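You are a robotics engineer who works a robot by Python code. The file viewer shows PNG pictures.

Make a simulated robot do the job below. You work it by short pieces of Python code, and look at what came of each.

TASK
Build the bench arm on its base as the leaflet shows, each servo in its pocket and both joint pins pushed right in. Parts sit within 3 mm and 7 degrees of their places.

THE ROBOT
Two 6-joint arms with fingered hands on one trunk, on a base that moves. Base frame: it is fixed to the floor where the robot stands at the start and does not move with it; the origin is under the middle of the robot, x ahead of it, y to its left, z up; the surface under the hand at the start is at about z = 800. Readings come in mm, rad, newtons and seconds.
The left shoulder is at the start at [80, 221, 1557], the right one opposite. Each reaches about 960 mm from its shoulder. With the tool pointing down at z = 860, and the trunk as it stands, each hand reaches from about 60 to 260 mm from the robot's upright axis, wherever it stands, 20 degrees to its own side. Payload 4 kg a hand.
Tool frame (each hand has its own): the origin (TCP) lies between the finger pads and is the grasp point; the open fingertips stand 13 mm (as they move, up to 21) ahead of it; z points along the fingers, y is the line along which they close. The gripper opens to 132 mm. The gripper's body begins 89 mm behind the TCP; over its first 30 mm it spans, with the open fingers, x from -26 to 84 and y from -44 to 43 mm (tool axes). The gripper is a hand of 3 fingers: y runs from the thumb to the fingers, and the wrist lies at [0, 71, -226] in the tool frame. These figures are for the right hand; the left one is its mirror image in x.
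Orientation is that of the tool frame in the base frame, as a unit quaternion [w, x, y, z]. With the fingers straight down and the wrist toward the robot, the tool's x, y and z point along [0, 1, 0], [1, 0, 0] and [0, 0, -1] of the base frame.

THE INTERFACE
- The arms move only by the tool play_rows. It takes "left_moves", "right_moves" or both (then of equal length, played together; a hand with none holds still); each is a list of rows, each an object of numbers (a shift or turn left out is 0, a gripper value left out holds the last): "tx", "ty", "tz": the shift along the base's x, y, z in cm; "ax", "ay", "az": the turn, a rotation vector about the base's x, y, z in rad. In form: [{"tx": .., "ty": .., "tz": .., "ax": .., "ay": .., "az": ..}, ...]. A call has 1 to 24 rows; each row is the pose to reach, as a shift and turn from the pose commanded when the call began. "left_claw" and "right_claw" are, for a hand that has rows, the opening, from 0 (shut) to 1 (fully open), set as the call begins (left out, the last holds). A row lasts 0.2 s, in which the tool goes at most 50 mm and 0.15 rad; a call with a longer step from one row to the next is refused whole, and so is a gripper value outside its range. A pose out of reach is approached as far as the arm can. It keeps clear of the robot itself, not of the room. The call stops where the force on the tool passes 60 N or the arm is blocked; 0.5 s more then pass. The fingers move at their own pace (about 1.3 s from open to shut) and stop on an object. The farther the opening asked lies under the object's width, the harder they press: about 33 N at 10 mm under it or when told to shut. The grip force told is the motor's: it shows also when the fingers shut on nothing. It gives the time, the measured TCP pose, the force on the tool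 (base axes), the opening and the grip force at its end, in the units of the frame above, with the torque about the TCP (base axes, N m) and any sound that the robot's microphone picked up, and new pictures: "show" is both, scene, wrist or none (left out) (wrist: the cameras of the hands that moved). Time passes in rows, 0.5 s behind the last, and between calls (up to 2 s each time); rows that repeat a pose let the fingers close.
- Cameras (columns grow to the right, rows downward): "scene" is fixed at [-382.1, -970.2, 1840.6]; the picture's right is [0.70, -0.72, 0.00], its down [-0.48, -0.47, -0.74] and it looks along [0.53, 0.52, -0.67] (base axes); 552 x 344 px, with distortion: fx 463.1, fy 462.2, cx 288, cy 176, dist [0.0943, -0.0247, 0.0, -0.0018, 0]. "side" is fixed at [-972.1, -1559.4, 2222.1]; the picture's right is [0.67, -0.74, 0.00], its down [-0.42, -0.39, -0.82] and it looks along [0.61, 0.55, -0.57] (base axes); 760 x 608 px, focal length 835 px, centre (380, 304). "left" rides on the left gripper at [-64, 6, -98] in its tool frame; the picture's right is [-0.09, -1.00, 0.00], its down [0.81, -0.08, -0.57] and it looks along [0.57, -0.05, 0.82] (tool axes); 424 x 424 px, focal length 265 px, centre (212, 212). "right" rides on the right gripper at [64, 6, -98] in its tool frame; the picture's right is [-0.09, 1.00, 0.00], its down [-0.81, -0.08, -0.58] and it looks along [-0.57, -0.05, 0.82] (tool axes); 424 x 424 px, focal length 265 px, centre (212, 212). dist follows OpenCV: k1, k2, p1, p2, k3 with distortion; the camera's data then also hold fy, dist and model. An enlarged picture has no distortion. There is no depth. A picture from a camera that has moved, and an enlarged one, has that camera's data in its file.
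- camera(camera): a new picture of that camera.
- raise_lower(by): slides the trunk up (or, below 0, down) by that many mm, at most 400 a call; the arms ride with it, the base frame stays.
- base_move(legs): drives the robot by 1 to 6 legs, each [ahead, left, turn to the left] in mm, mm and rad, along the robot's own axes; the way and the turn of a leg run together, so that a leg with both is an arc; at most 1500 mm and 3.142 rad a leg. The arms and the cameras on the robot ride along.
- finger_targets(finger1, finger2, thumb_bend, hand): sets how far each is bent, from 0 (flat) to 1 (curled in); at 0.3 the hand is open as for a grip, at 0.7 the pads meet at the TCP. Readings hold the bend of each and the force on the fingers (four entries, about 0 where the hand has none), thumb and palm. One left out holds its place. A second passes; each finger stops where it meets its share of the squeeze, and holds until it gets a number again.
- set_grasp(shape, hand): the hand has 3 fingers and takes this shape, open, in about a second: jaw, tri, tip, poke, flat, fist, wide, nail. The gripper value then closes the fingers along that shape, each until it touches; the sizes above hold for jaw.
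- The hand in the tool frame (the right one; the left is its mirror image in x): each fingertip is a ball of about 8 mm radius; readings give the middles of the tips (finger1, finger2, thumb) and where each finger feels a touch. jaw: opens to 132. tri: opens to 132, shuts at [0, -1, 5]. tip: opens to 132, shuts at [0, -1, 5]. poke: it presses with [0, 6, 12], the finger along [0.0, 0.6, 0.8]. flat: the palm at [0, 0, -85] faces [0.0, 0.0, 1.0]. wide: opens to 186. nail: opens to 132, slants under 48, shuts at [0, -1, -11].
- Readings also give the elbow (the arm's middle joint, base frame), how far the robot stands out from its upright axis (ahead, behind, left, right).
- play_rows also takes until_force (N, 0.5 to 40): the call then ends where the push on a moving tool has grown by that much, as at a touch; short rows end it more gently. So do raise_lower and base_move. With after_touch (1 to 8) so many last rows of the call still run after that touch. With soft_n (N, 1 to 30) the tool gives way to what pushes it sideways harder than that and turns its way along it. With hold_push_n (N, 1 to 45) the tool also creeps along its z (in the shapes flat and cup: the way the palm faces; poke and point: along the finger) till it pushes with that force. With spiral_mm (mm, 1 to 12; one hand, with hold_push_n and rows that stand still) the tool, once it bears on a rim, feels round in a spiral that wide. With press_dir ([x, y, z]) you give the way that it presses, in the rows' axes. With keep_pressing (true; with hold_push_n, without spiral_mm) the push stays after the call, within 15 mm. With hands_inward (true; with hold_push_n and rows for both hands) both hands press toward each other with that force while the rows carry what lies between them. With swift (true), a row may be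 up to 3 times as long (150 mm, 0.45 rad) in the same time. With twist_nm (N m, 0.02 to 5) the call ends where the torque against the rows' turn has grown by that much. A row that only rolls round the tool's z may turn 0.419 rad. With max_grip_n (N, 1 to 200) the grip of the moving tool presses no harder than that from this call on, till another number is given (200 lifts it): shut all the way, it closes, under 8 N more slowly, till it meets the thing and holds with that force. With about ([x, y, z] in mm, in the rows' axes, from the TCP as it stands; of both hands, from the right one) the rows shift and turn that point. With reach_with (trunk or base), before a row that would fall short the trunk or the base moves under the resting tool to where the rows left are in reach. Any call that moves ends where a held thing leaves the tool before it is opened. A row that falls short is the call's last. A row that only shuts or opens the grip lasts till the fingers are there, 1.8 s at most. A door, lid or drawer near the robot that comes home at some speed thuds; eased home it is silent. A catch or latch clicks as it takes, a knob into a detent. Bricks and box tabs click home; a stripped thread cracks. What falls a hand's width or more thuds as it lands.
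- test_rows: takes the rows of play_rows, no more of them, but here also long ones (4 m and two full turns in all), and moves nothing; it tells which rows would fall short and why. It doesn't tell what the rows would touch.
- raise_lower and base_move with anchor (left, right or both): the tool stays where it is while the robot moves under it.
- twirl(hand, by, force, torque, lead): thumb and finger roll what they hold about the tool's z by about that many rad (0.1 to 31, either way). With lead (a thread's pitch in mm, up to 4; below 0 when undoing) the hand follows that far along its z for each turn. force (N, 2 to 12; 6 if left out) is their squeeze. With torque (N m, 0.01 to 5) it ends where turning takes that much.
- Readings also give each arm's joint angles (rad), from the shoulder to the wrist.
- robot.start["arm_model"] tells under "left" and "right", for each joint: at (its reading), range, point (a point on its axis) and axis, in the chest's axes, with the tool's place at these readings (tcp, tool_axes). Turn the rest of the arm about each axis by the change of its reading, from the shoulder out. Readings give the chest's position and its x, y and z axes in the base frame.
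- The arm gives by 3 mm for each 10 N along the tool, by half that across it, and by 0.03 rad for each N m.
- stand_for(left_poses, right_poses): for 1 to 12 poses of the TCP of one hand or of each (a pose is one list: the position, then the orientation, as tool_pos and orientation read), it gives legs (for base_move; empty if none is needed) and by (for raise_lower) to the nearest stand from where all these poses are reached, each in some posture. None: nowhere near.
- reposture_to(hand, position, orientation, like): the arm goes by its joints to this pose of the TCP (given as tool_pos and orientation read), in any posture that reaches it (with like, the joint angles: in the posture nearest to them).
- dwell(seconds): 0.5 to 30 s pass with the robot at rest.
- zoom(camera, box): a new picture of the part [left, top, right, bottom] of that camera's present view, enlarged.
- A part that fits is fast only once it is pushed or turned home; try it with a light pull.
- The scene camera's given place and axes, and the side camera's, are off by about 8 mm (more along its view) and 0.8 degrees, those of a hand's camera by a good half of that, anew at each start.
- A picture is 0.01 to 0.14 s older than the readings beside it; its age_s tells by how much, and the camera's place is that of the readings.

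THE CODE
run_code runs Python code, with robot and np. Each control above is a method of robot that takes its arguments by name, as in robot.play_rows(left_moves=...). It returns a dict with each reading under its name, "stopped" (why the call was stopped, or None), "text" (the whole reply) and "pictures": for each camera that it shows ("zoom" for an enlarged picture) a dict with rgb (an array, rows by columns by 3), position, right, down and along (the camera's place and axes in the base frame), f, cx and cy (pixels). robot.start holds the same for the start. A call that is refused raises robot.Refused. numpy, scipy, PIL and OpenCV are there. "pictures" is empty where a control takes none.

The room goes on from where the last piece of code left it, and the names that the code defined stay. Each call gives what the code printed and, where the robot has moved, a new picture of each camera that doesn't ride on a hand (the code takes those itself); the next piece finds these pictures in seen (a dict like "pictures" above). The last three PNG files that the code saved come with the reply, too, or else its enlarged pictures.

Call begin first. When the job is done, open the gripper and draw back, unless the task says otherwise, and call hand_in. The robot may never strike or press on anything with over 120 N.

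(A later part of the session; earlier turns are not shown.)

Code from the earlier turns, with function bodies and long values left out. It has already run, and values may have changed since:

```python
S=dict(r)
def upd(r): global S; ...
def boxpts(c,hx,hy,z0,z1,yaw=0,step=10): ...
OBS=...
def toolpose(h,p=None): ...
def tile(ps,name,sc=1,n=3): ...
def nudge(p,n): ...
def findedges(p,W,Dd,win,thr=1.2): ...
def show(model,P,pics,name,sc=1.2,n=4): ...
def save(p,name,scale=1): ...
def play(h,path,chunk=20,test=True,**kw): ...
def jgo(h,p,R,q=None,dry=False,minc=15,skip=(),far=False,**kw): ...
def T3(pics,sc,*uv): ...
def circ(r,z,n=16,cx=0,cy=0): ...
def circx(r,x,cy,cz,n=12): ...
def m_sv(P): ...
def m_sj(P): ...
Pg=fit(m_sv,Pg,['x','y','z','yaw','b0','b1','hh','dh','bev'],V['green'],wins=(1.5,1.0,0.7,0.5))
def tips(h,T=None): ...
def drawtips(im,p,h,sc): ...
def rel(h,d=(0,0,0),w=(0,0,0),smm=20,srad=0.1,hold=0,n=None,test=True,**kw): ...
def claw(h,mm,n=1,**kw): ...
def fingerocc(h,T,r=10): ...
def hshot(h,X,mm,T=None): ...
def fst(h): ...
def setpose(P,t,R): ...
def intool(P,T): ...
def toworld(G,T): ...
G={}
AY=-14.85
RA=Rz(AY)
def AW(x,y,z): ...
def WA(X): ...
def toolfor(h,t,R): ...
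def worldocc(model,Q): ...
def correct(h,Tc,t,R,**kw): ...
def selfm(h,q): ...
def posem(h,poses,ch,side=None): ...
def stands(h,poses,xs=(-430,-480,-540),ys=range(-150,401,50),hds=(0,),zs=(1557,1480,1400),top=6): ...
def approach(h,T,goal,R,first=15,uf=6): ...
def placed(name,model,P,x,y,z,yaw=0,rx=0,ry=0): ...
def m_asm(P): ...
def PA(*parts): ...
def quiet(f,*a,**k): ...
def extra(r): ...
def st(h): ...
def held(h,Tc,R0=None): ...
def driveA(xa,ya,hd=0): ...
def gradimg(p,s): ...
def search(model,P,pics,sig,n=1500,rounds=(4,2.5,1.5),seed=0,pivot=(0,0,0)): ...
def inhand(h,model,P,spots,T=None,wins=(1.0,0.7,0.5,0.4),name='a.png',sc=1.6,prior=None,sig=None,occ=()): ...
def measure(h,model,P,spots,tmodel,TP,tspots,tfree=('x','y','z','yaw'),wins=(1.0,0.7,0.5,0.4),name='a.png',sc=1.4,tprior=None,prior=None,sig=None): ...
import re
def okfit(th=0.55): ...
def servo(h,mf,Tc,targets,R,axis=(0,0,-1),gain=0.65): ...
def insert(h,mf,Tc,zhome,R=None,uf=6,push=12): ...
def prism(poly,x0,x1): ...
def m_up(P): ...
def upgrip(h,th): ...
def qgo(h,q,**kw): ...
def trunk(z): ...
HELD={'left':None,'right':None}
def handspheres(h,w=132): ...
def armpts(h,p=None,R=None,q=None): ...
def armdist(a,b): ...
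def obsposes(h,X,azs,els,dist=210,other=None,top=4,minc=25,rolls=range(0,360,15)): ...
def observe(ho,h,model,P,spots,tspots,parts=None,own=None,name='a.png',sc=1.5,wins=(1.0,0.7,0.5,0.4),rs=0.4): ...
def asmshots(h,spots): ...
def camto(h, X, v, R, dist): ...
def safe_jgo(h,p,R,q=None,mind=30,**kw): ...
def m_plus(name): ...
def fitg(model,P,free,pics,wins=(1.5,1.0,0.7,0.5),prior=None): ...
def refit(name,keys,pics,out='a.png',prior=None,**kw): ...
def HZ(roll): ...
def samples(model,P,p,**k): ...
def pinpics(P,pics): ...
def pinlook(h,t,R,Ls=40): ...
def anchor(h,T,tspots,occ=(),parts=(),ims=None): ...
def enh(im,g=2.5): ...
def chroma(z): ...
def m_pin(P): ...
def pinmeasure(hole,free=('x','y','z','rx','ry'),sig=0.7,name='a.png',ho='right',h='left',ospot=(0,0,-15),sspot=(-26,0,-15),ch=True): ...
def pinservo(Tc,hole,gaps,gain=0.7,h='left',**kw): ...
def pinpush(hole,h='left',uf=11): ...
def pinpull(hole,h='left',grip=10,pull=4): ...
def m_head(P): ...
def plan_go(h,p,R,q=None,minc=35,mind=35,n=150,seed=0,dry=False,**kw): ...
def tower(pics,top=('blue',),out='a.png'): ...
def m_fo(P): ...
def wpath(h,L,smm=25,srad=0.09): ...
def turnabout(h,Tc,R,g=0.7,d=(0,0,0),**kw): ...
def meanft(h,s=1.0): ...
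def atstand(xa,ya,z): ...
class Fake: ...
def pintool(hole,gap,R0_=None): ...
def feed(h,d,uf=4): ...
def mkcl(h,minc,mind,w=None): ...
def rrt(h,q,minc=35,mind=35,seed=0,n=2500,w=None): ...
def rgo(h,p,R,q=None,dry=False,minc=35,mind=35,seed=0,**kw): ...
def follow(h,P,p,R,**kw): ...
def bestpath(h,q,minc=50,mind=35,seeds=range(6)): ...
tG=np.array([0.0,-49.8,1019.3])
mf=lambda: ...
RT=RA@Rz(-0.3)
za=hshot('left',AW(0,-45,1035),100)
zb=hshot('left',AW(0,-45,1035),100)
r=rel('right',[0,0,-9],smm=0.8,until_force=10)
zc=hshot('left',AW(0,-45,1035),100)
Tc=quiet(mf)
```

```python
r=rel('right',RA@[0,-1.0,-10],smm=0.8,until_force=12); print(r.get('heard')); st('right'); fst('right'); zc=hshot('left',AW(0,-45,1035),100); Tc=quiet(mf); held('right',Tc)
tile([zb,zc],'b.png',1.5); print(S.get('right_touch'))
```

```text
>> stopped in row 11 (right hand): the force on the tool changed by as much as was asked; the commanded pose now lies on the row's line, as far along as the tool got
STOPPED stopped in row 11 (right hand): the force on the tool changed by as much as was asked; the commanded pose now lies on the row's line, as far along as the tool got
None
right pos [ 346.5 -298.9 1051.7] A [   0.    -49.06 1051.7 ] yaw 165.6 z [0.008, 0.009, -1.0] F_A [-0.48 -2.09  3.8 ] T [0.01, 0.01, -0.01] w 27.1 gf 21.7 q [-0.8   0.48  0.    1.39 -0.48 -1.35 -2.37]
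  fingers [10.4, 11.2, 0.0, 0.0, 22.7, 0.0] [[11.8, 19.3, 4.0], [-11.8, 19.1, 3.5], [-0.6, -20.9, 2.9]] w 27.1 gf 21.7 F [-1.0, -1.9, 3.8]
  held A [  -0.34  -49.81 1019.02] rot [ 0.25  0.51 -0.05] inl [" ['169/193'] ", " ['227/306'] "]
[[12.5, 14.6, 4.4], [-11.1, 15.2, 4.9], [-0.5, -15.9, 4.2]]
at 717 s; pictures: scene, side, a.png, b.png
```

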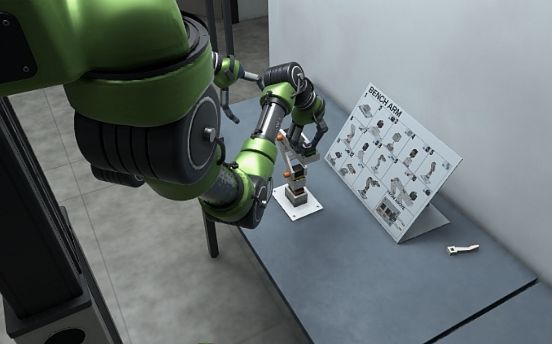

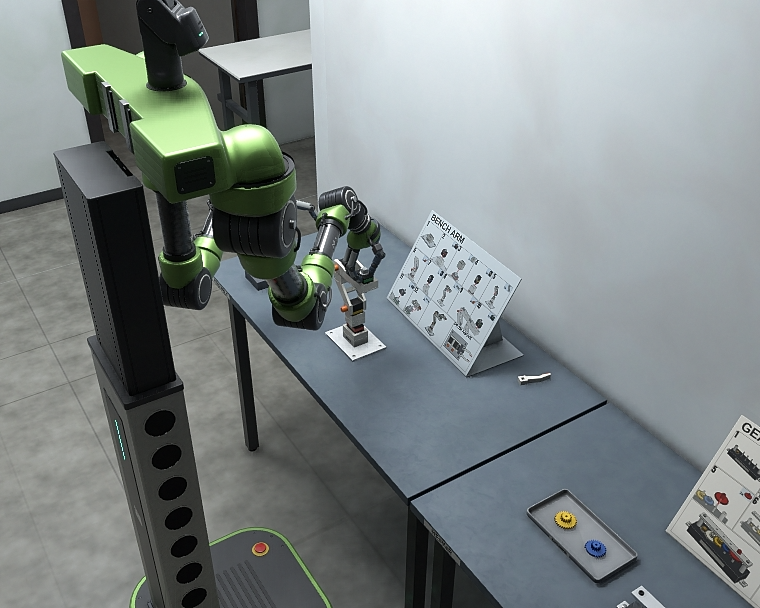

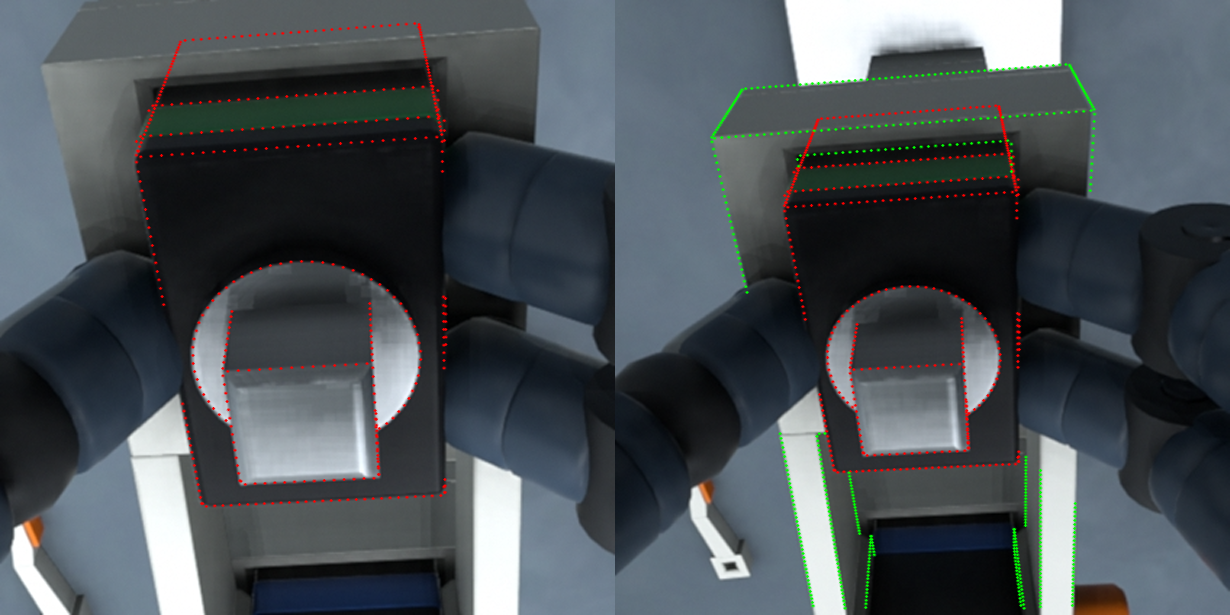

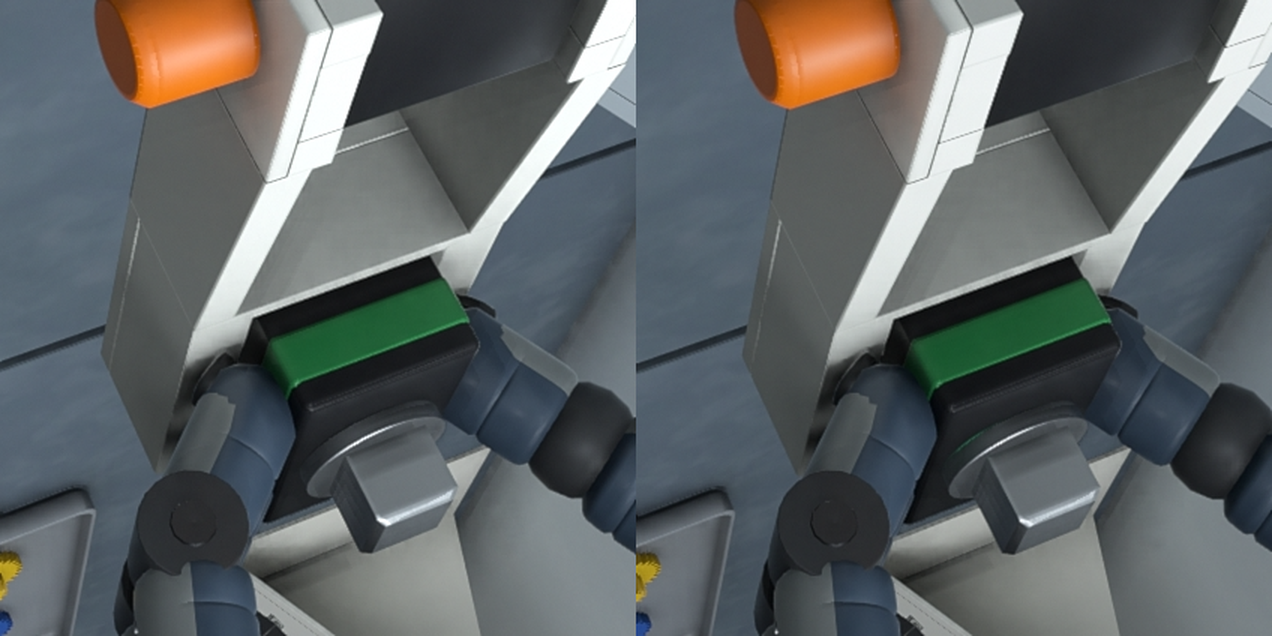

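```python
print(S['_last'].keys() if isinstance(S['_last'],dict) else S['_last'][-600:])
r=rel('right',RA@[0,-0.5,2.0],smm=0.7,hold=2); F,_=meanft('right'); Tc=quiet(mf); held('right',Tc)
r=rel('right',RA@[0,0,2.5],smm=0.7,hold=2); F,_=meanft('right'); Tc=quiet(mf); held('right',Tc)
zc=hshot('left',AW(0,-45,1035),100); tile([zb,zc],'b.png',1.5); print(G['right'])
```

```text
dict_keys(['stopped', 'text', 'time', 'left_tool_pos', 'left_orientation', 'left_wrist_force', 'left_wrist_torque', 'left_gripper_width', 'left_gripper_force', 'left_shape', 'left_bend', 'left_finger forces', 'left_fingertips', 'left_joint angles', 'left_elbow', 'right_tool_pos', 'right_orientation', 'right_wrist_force', 'right_wrist_torque', 'right_gripper_width', 'right_gripper_force', 'right_shape', 'right_bend', 'right_finger forces', 'right_fingertips', 'right_touch', 'right_joint angles', 'right_elbow', "right joints allow a turn about the tool's z of", 'trunk travel left (down, up)', 'robot x, y, heading', 'stands out', 'chest position', 'chest axes', 'stopped in row 11 (right hand)', 'pictures'])
  meanF_A [-0.28 -0.32 -0.05] T_A [-0.032, 0.043, -0.02]
  held A [  -0.23  -50.08 1019.34] rot [-0.08  0.18  0.07] inl [" ['179/200'] ", " ['247/305'] "]
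  meanF_A [ 0.27 -0.02 -0.92] T_A [0.037, -0.021, -0.02]
  held A [  -0.26  -50.34 1021.79] rot [ 0.08 -0.08  0.18] inl [" ['176/199'] ", " ['248/295'] "]
(array([ 0.14,  0.06, 34.56]), array([[ 0.01, -1.  , -0.01],
       [-1.  , -0.01, -0.01],
       [ 0.01,  0.01, -1.  ]]))
at 722 s; pictures: scene, side, a.png, b.png
```

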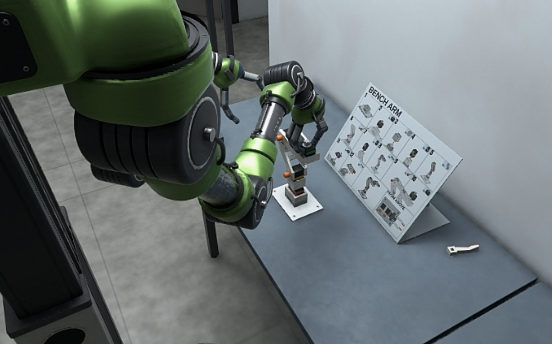

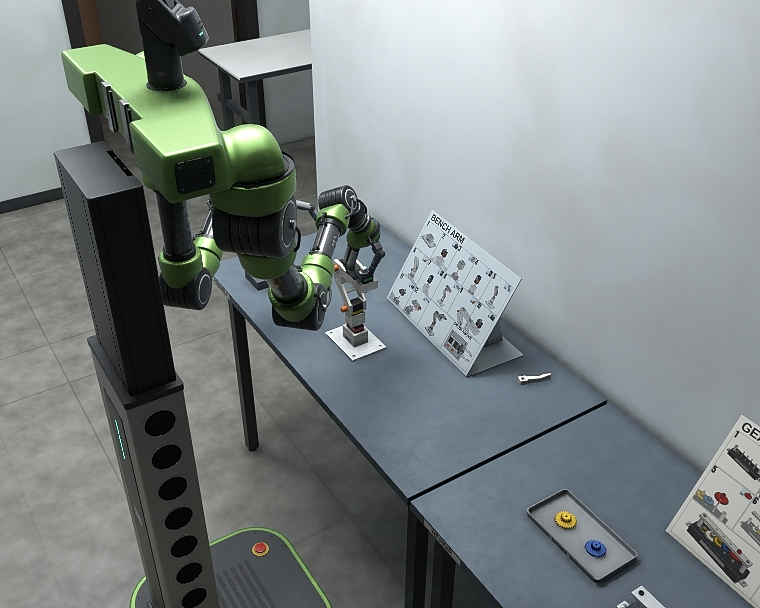

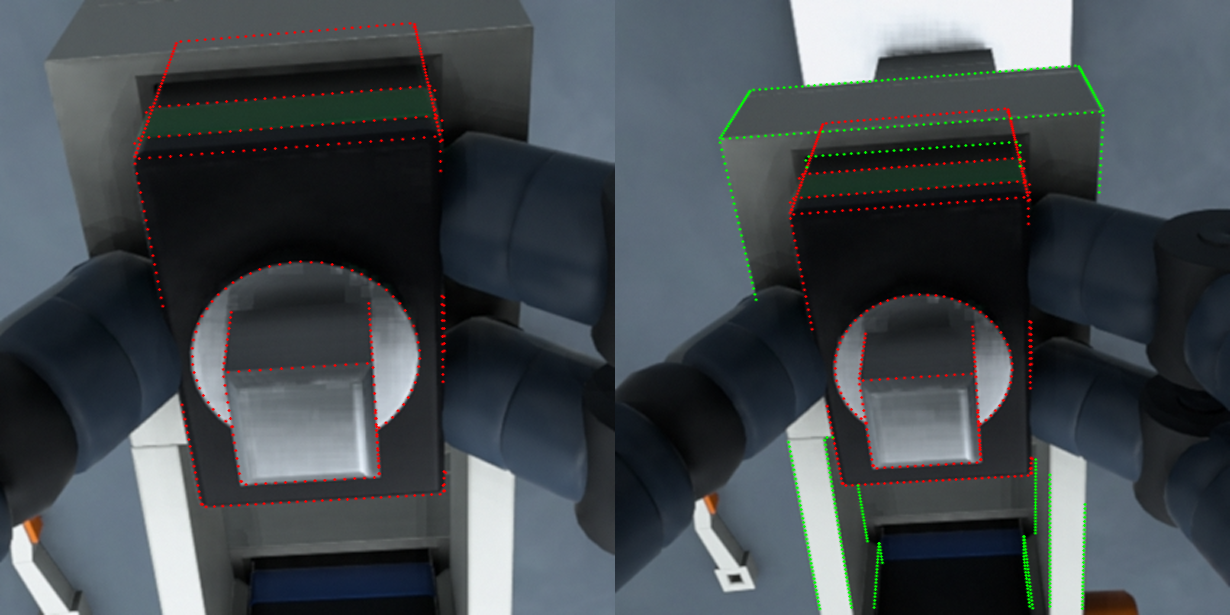

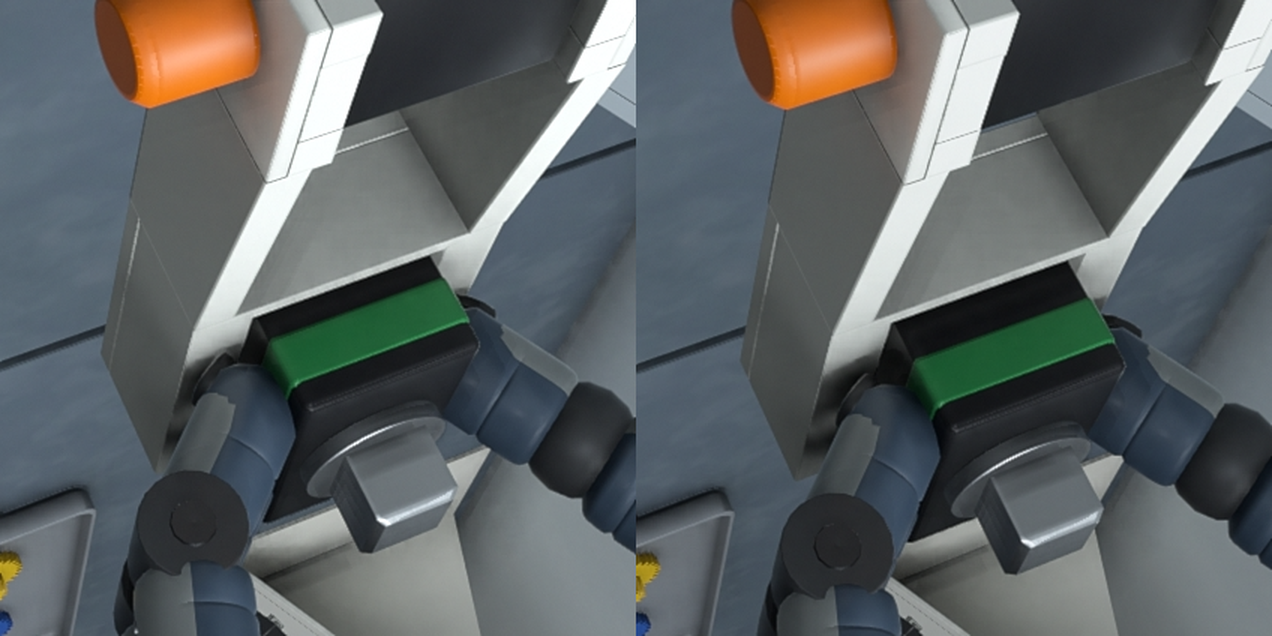

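```python
r=rel('right',[0,0,-5],smm=0.8,until_force=3); meanft('right')
r=upd(robot.play_rows(right_moves=[{}]*12,hold_push_n=15)); extra(r); print(r.get('heard'),r['stopped']); st('right'); fst('right'); print(r['text'][-900:])
zc=hshot('left',AW(0,-45,1035),100); tile([zb,zc],'b.png',1.5); meanft('right')
```

```text
>> stopped in row 7 (right hand): the force on the tool changed by as much as was asked; the commanded pose now lies on the row's line, as far along as the tool got
STOPPED stopped in row 7 (right hand): the force on the tool changed by as much as was asked; the commanded pose now lies on the row's line, as far along as the tool got
  meanF_A [-0.42 -0.26  1.01] T_A [0.055, 0.025, 0.0]
None None
right pos [ 345.3 -300.2 1051.8] A [  -0.82  -50.62 1051.8 ] yaw 165.6 z [0.003, 0.015, -1.0] F_A [-1.89 -3.81 14.8 ] T [0.17, 0.16, -0.01] w 26.9 gf 22.3 q [-0.8   0.49  0.    1.38 -0.47 -1.34 -2.37]
  fingers [10.8, 20.6, 0.0, 0.0, 24.4, 0.0] [[11.8, 19.3, 4.0], [-12.6, 19.8, 4.8], [-0.6, -20.9, 2.9]] w 26.9 gf 22.3 F [-2.8, -3.2, 14.8]
ientation: [0.006, -0.613, 0.79, 0.005]
right_wrist_force: [-2.8, -3.2, 14.8]
right_mean force: [-2.32, -2.7, 12.38]
right_wrist_torque: [0.17, 0.16, -0.01]
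right_gripper_width: 26.9
right_gripper_force: 22.3
right_shape: jaw
right_bend: [0.63, 0.63, 0.62]
right_finger forces: [10.8, 20.6, 0.0, 0.0, 24.4, 0.0]
right_fingertips: [[11.8, 19.3, 4.0], [-12.6, 19.8, 4.8], [-0.6, -20.9, 2.9]]
right_touch: [[12.2, 15.1, 3.7], [-12.5, 15.3, 9.0], [-0.1, -15.6, 4.3]]
right_joint angles: [-0.798, 0.487, 0.0, 1.375, -0.473, -1.342, -2.372]
right_elbow: [-20.1, -456.3, 1214.0]
right joints allow a turn about the tool's z of: [1.396, -0.524]
trunk travel left (down, up): [-782.0, 58.0]
robot x, y, heading: [-211.8, -328.5, -0.266]
stands out: [599.0, 290.0, 512.0, 322.0]
chest position: [-213.7, -327.0, 1529.7]
chest axes: [[0.9642, -0.2653, -0.0003], [0.2653, 0.9642, -0.0003], [0.0004, 0.0002, 1.0]]
  meanF_A [-1.59 -3.68 14.86] T_A [0.134, 0.16, 0.01]
at 728 s; pictures: scene, side, b.png
```

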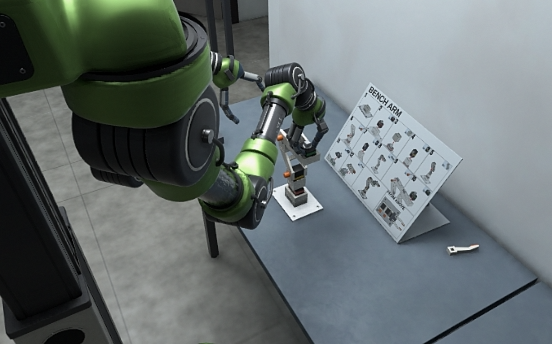

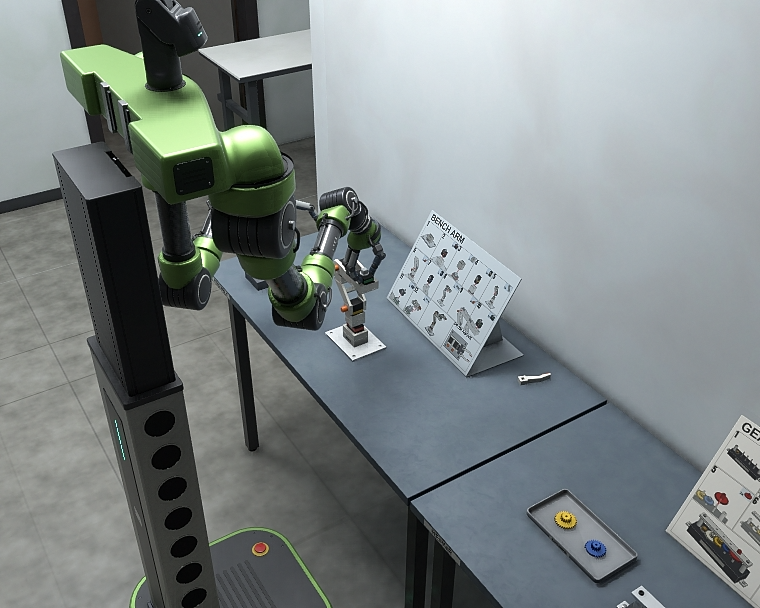

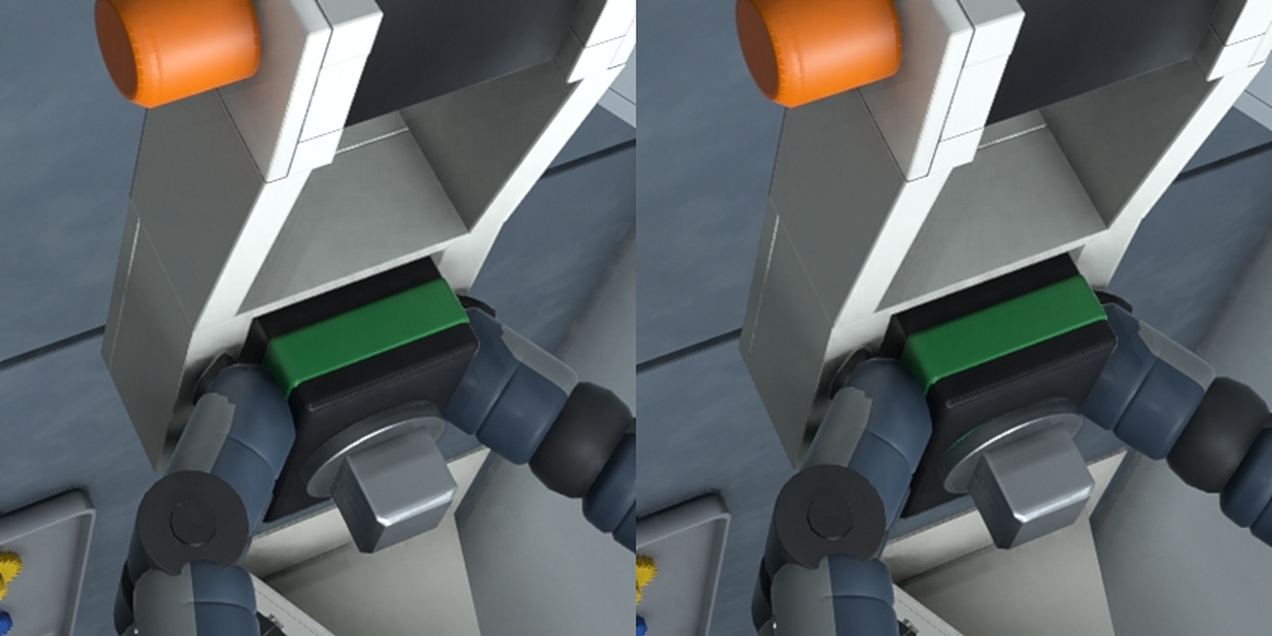

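```python
rel('right',[0,0,4.6],smm=1,hold=2); meanft('right')
claw('right',50,2); HELD['right']=None
placed('green',m_sv,Pg,-0.2,-49.9,1019.0,yaw=-0.2,rx=-0.1)
OBS['asm']=np.vstack([OBS['asm'],boxpts(AW(0,-50,0),15,23,1040,1055,yaw=AY),boxpts(AW(0,-50,0),7,7,1055,1070,yaw=AY)])
rel('right',[0,0,42],smm=10); claw('right',12,2)
def thumbto(h,X,spots,parts=(),gain=0.85,n=2,tol=0.6):
    for k in range(n+1):
        T=toolpose(h); Ta=quiet(anchor,h,T,spots,parts=parts); e=np.array(X)-tips(h,Ta)[2]; print('  thumb err',e@RA,re.findall(r"'\d+/\d+'",quiet.out))
        if np.linalg.norm(e[:2])<tol and abs(e[2])<3 or k==n: return Ta
        rel(h,e*(gain if np.linalg.norm(e)<4 else 1),hold=2,smm=8,until_force=3)
Ta=thumbto('right',AW(-0.2,-49.9,1070.2+8+8),[((0,-50,1045),110)],parts=('fore','green'))
print(WA(tips('right',Ta))); tile([hshot('right',AW(0,-50,1065),90),hshot('left',AW(0,-50,1060),100)],'a.png',1.5)
```

```text
meanF_A [-0.71 -1.49  7.92] T_A [0.074, 0.113, -0.02]
  thumb err [-11.83   0.42  -1.74] ["'251/430'"]
  thumb err [-2.01 -0.76 -0.27] ["'276/586'"]
  thumb err [-0.21 -0.63  0.8 ] ["'309/574'"]
[[ -27.73  -60.82 1084.47]
 [ -28.56  -37.53 1085.47]
 [   0.01  -49.27 1085.4 ]]
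at 738 s; pictures: scene, side, a.png
```

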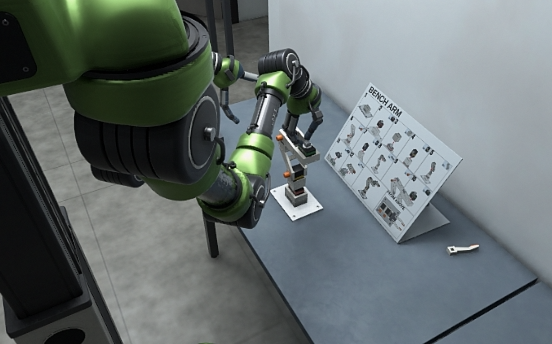

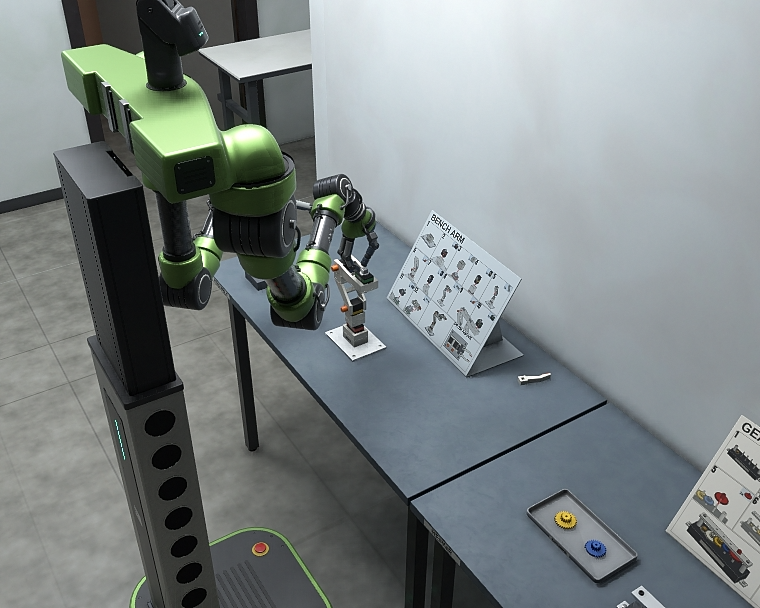

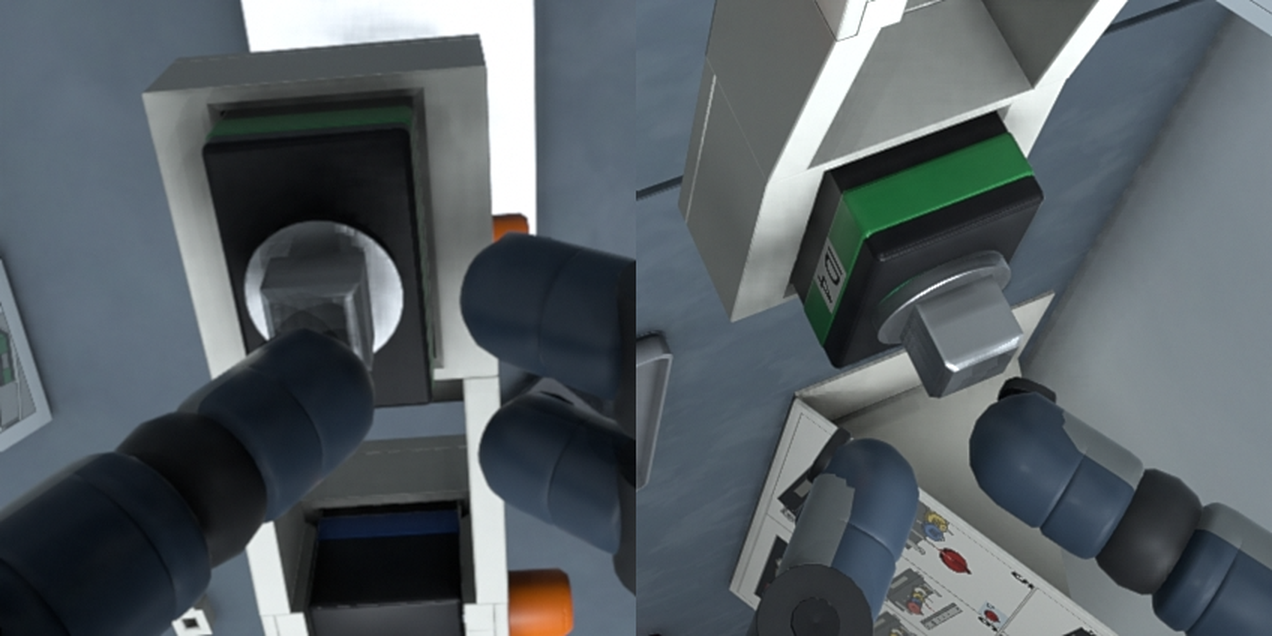

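```python
rel('right',RA@[-2,-0.5,-3],hold=1)
r=rel('right',[0,0,-15],smm=1,until_force=12); print(r.get('heard')); st('right'); fst('right'); print(S.get('right_touch'))
tile([hshot('right',AW(0,-50,1065),90),hshot('left',AW(0,-50,1060),100)],'a.png',1.5)
```

```text
>> stopped in row 12 (right hand): the force on the tool changed by as much as was asked; the commanded pose now lies on the row's line, as far along as the tool got
STOPPED stopped in row 12 (right hand): the force on the tool changed by as much as was asked; the commanded pose now lies on the row's line, as far along as the tool got
None
right pos [ 332.  -295.9 1083.5] A [ -14.78  -49.87 1083.5 ] yaw 165.6 z [0.007, 0.011, -1.0] F_A [-1.66 -1.16  4.9 ] T [0.01, -0.04, 0.0] w 11.7 gf 0.0 q [-0.82  0.47  0.    1.49 -0.48 -1.44 -2.4 ]
  fingers [0.0, 0.1, 0.0, 0.0, 4.5, 0.0] [[11.7, 12.8, 5.1], [-11.6, 13.5, 4.4], [-0.3, -16.0, 3.8]] w 11.7 gf 0.0 F [-1.9, -0.7, 4.9]
[None, None, [-1.0, -16.9, 15.0]]
at 742 s; pictures: scene, side, a.png
```

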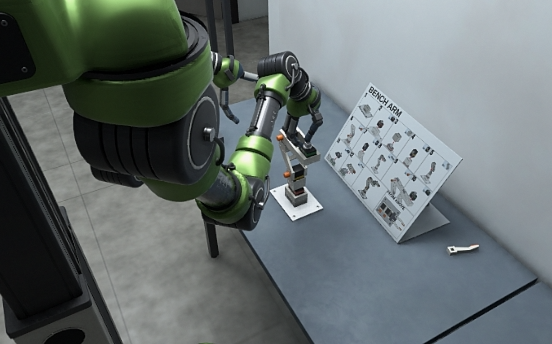

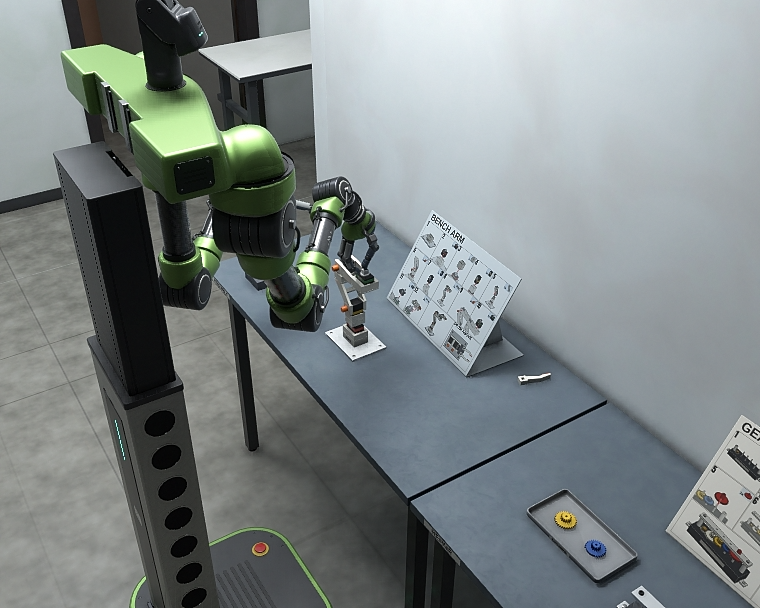

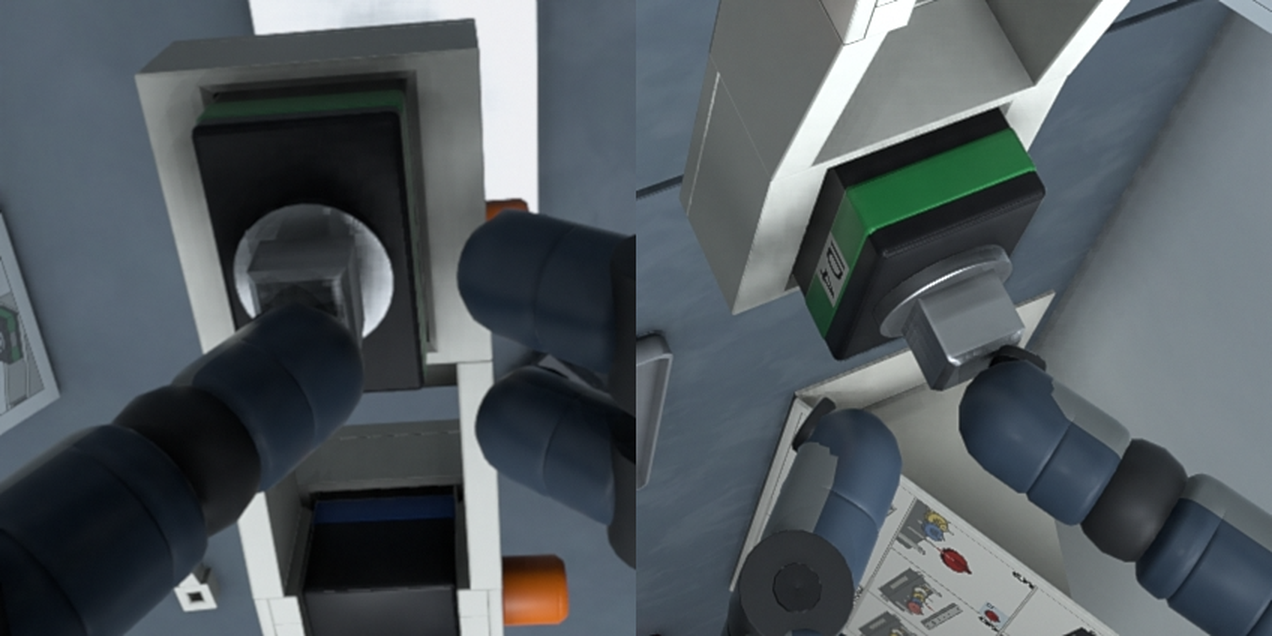

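```python
r=upd(robot.play_rows(right_moves=[{}]*12,hold_push_n=16)); extra(r); print(r.get('heard'),r['stopped']); st('right'); fst('right'); print(S.get('right_touch'))
zc=hshot('left',AW(0,-50,1060),100); zd=hshot('left',AW(-10,30,1000),200)
rel('right',[0,0,5],smm=1.5,hold=1); meanft('right')
tile([zc,zd,hshot('left',AW(-10,30,1000),200)],'a.png',1.45)
```

```text
None None
right pos [ 332.2 -298.1 1082. ] A [ -14.02  -51.95 1082.  ] yaw 165.5 z [0.017, 0.011, -1.0] F_A [ 0.15 -2.13 15.8 ] T [-0.11, -0.23, -0.07] w 12.0 gf 0.1 q [-0.82  0.47  0.    1.49 -0.48 -1.43 -2.4 ]
  fingers [0.1, 0.0, 0.0, 0.0, 16.2, 0.1] [[11.7, 12.8, 5.1], [-11.6, 13.5, 4.4], [-0.1, -14.4, 4.3]] w 12.0 gf 0.1 F [-0.4, -2.1, 15.8]
[None, None, [-2.2, -15.3, 14.0]]
  meanF_A [-0.28 -1.41  8.91] T_A [0.0, -0.196, -0.05]
at 747 s; pictures: scene, side, a.png
```

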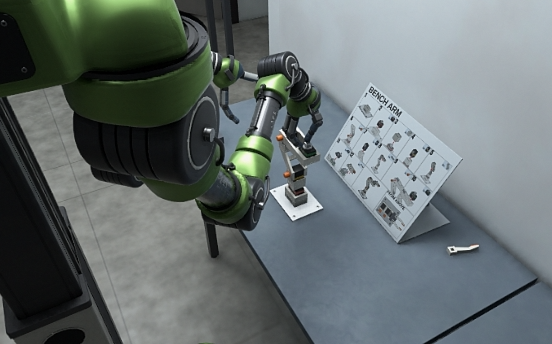

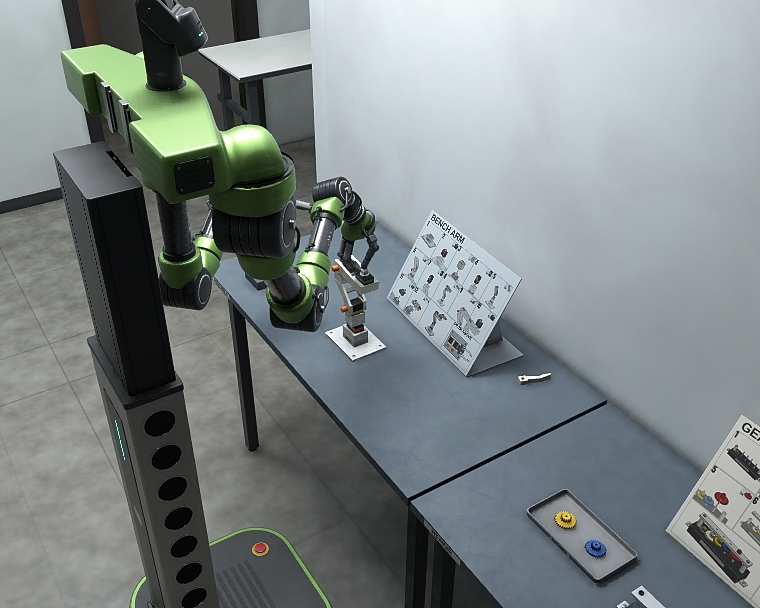

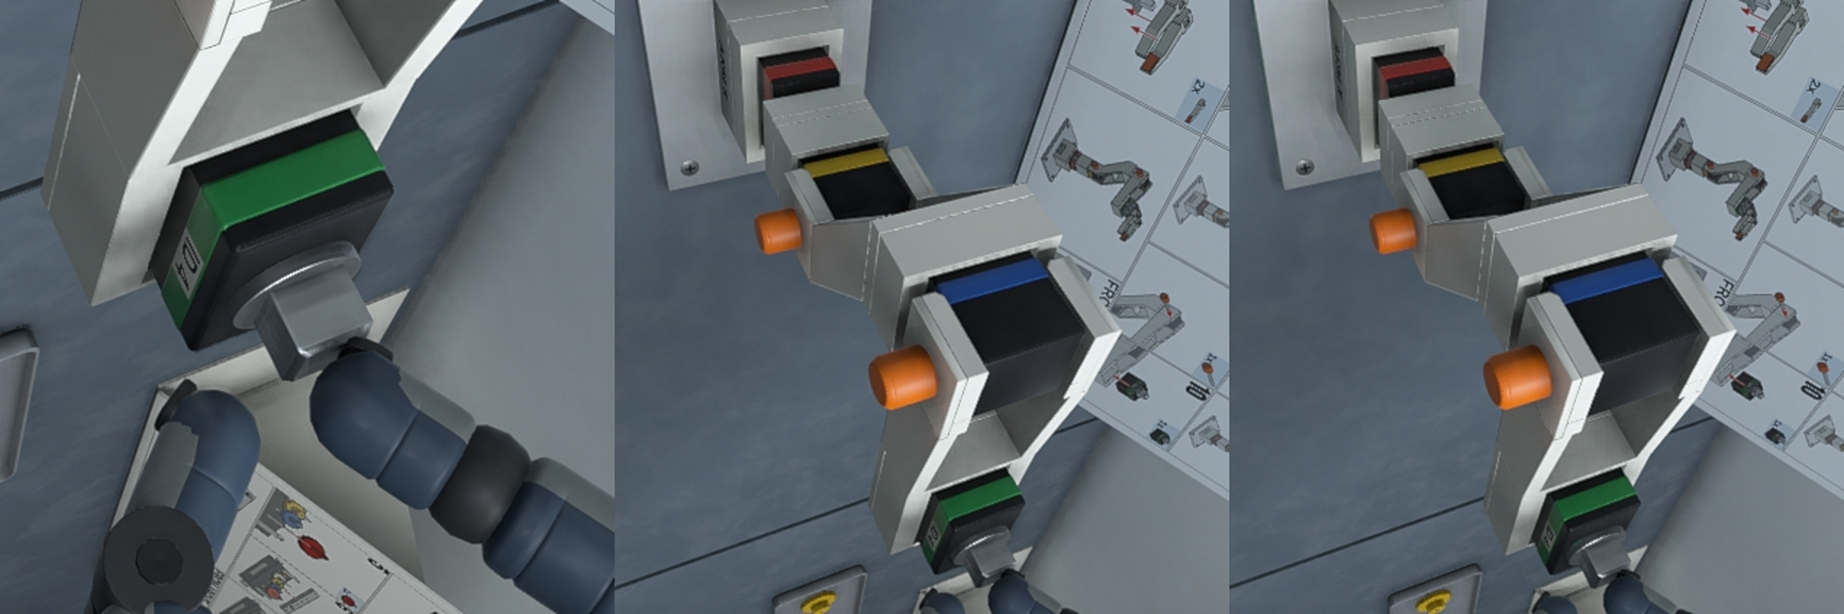

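```python
print(S['heard'])
_upd0=upd
def upd(r):
    if 'heard' in r: SOUNDS.append((r.get('time'),r['heard'])); import sys; sys.__stdout__.write('') ; print('*** HEARD',r['heard'])
    return _upd0(r)
SOUNDS=[]
rel('right',[0,0,16],smm=3,hold=1); meanft('right'); claw('right',50,2)
T=toolpose('right'); Ta=quiet(anchor,'right',T,[((0,-50,1045),110)],parts=('fore','green')); print(quiet.out)
e=AW(-0.2,-49.9,1056.0)-Ta[0]; print(e@RA); rel('right',e*[1,1,0],hold=1); rel('right',e*[0,0,1],smm=6,until_force=3); st('right')
T=toolpose('right'); G['right']=intool(dict(Pg,x=0,y=0,z=0,yaw=0,F=(AW(-0.2,-49.9,1019),RA)),T); Tc=mf()
```

```text
snap
  meanF_A [ 0.16 -0.04 -0.08] T_A [-0.039, -0.01, -0.01]
x=-0.19±0.03 y=0.03±0.07 z=-1.43±0.16 yaw=0.09±0.04 | inl ['445/703'] | nuis max 0.0

[ 15.66   0.7  -40.4 ]
right pos [ 345.  -299.2 1055.3] A [  -1.37  -49.73 1055.3 ] yaw 165.6 z [0.001, 0.011, -1.0] F_A [ 0.55  0.25 -0.7 ] T [-0.01, 0.01, 0.0] w 50.0 gf 0.1 q [-0.8   0.49  0.    1.39 -0.47 -1.36 -2.38]
x=-0.46±0.20 y=0.55±0.28 z=-0.53±0.22 yaw=-0.25±0.17 rx=1.12±0.32 ry=-0.19±0.34 | inl ['195/223'] | nuis max 0.0
  in tool [ 0.96 -0.19 36.61] axes [[0.011, -1.0, 0.009], [-1.0, -0.011, 0.006], [-0.006, -0.009, -1.0]]
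x=-0.90±0.03 y=0.97±0.07 z=-1.09±0.15 yaw=-0.02±0.06 | inl ['261/348'] | nuis max 0.0
  held in A: [   0.25  -50.32 1019.56] rot(deg, A axes) [ 1.12 -0.2  -0.23]
at 753 s; pictures: scene, side, a.png
```

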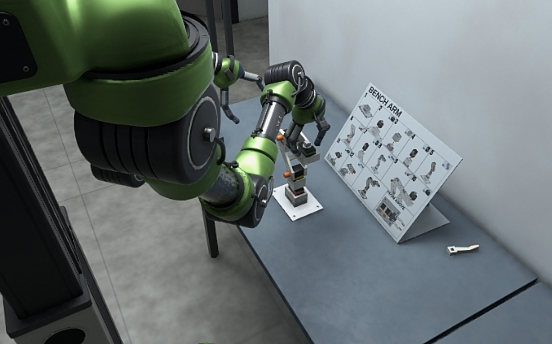

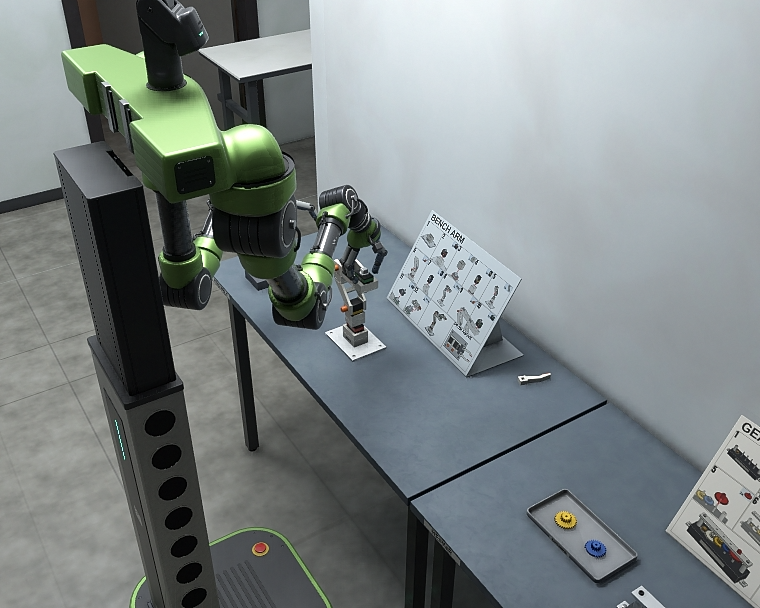

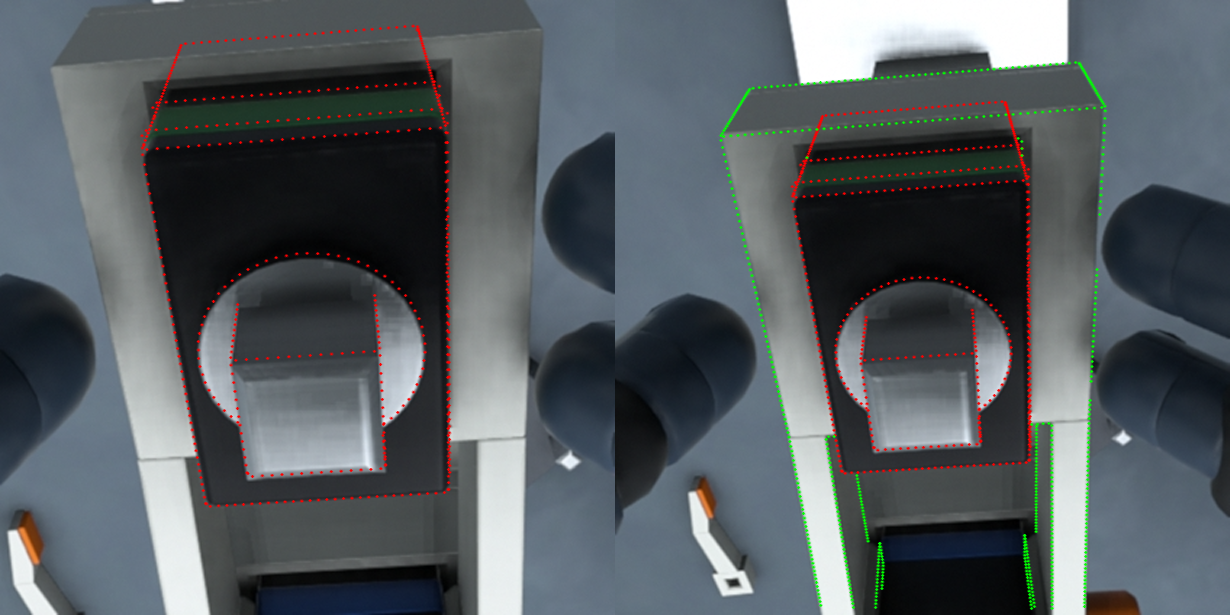

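```python
rel('right',[0,0,-1],hold=1); claw('right',34,1); claw('right',0,1,max_grip_n=15); claw('right',0,2); fst('right'); meanft('right'); Tc=quiet(mf); held('right',Tc); za=hshot('left',AW(0,-45,1035),100)
rel('right',[0,0,2.5],smm=0.7,hold=2); meanft('right'); Tc=quiet(mf); held('right',Tc); zc=hshot('left',AW(0,-45,1035),100); tile([za,zc],'b.png',1.5)
```

```text
fingers [7.2, 7.7, 0.0, 0.0, 14.6, 0.0] [[12.1, 20.9, 5.1], [-11.7, 20.0, 4.9], [-0.4, -21.0, 3.2]] w 25.7 gf 15.6 F [-0.5, -0.1, 0.3]
  meanF_A [-0.08 -0.12  0.27] T_A [-0.037, 0.021, -0.01]
  held A [   0.34  -50.22 1019.14] rot [ 0.16 -0.61 -0.06] inl [" ['72/77'] ", " ['239/309'] "]
  meanF_A [ 0.   -0.24 -0.63] T_A [0.026, 0.017, 0.04]
  held A [  -0.02  -50.21 1021.52] rot [ 0.59 -0.48 -0.2 ] inl [" ['170/193'] ", " ['232/301'] "]
at 760 s; pictures: scene, side, a.png, b.png
```

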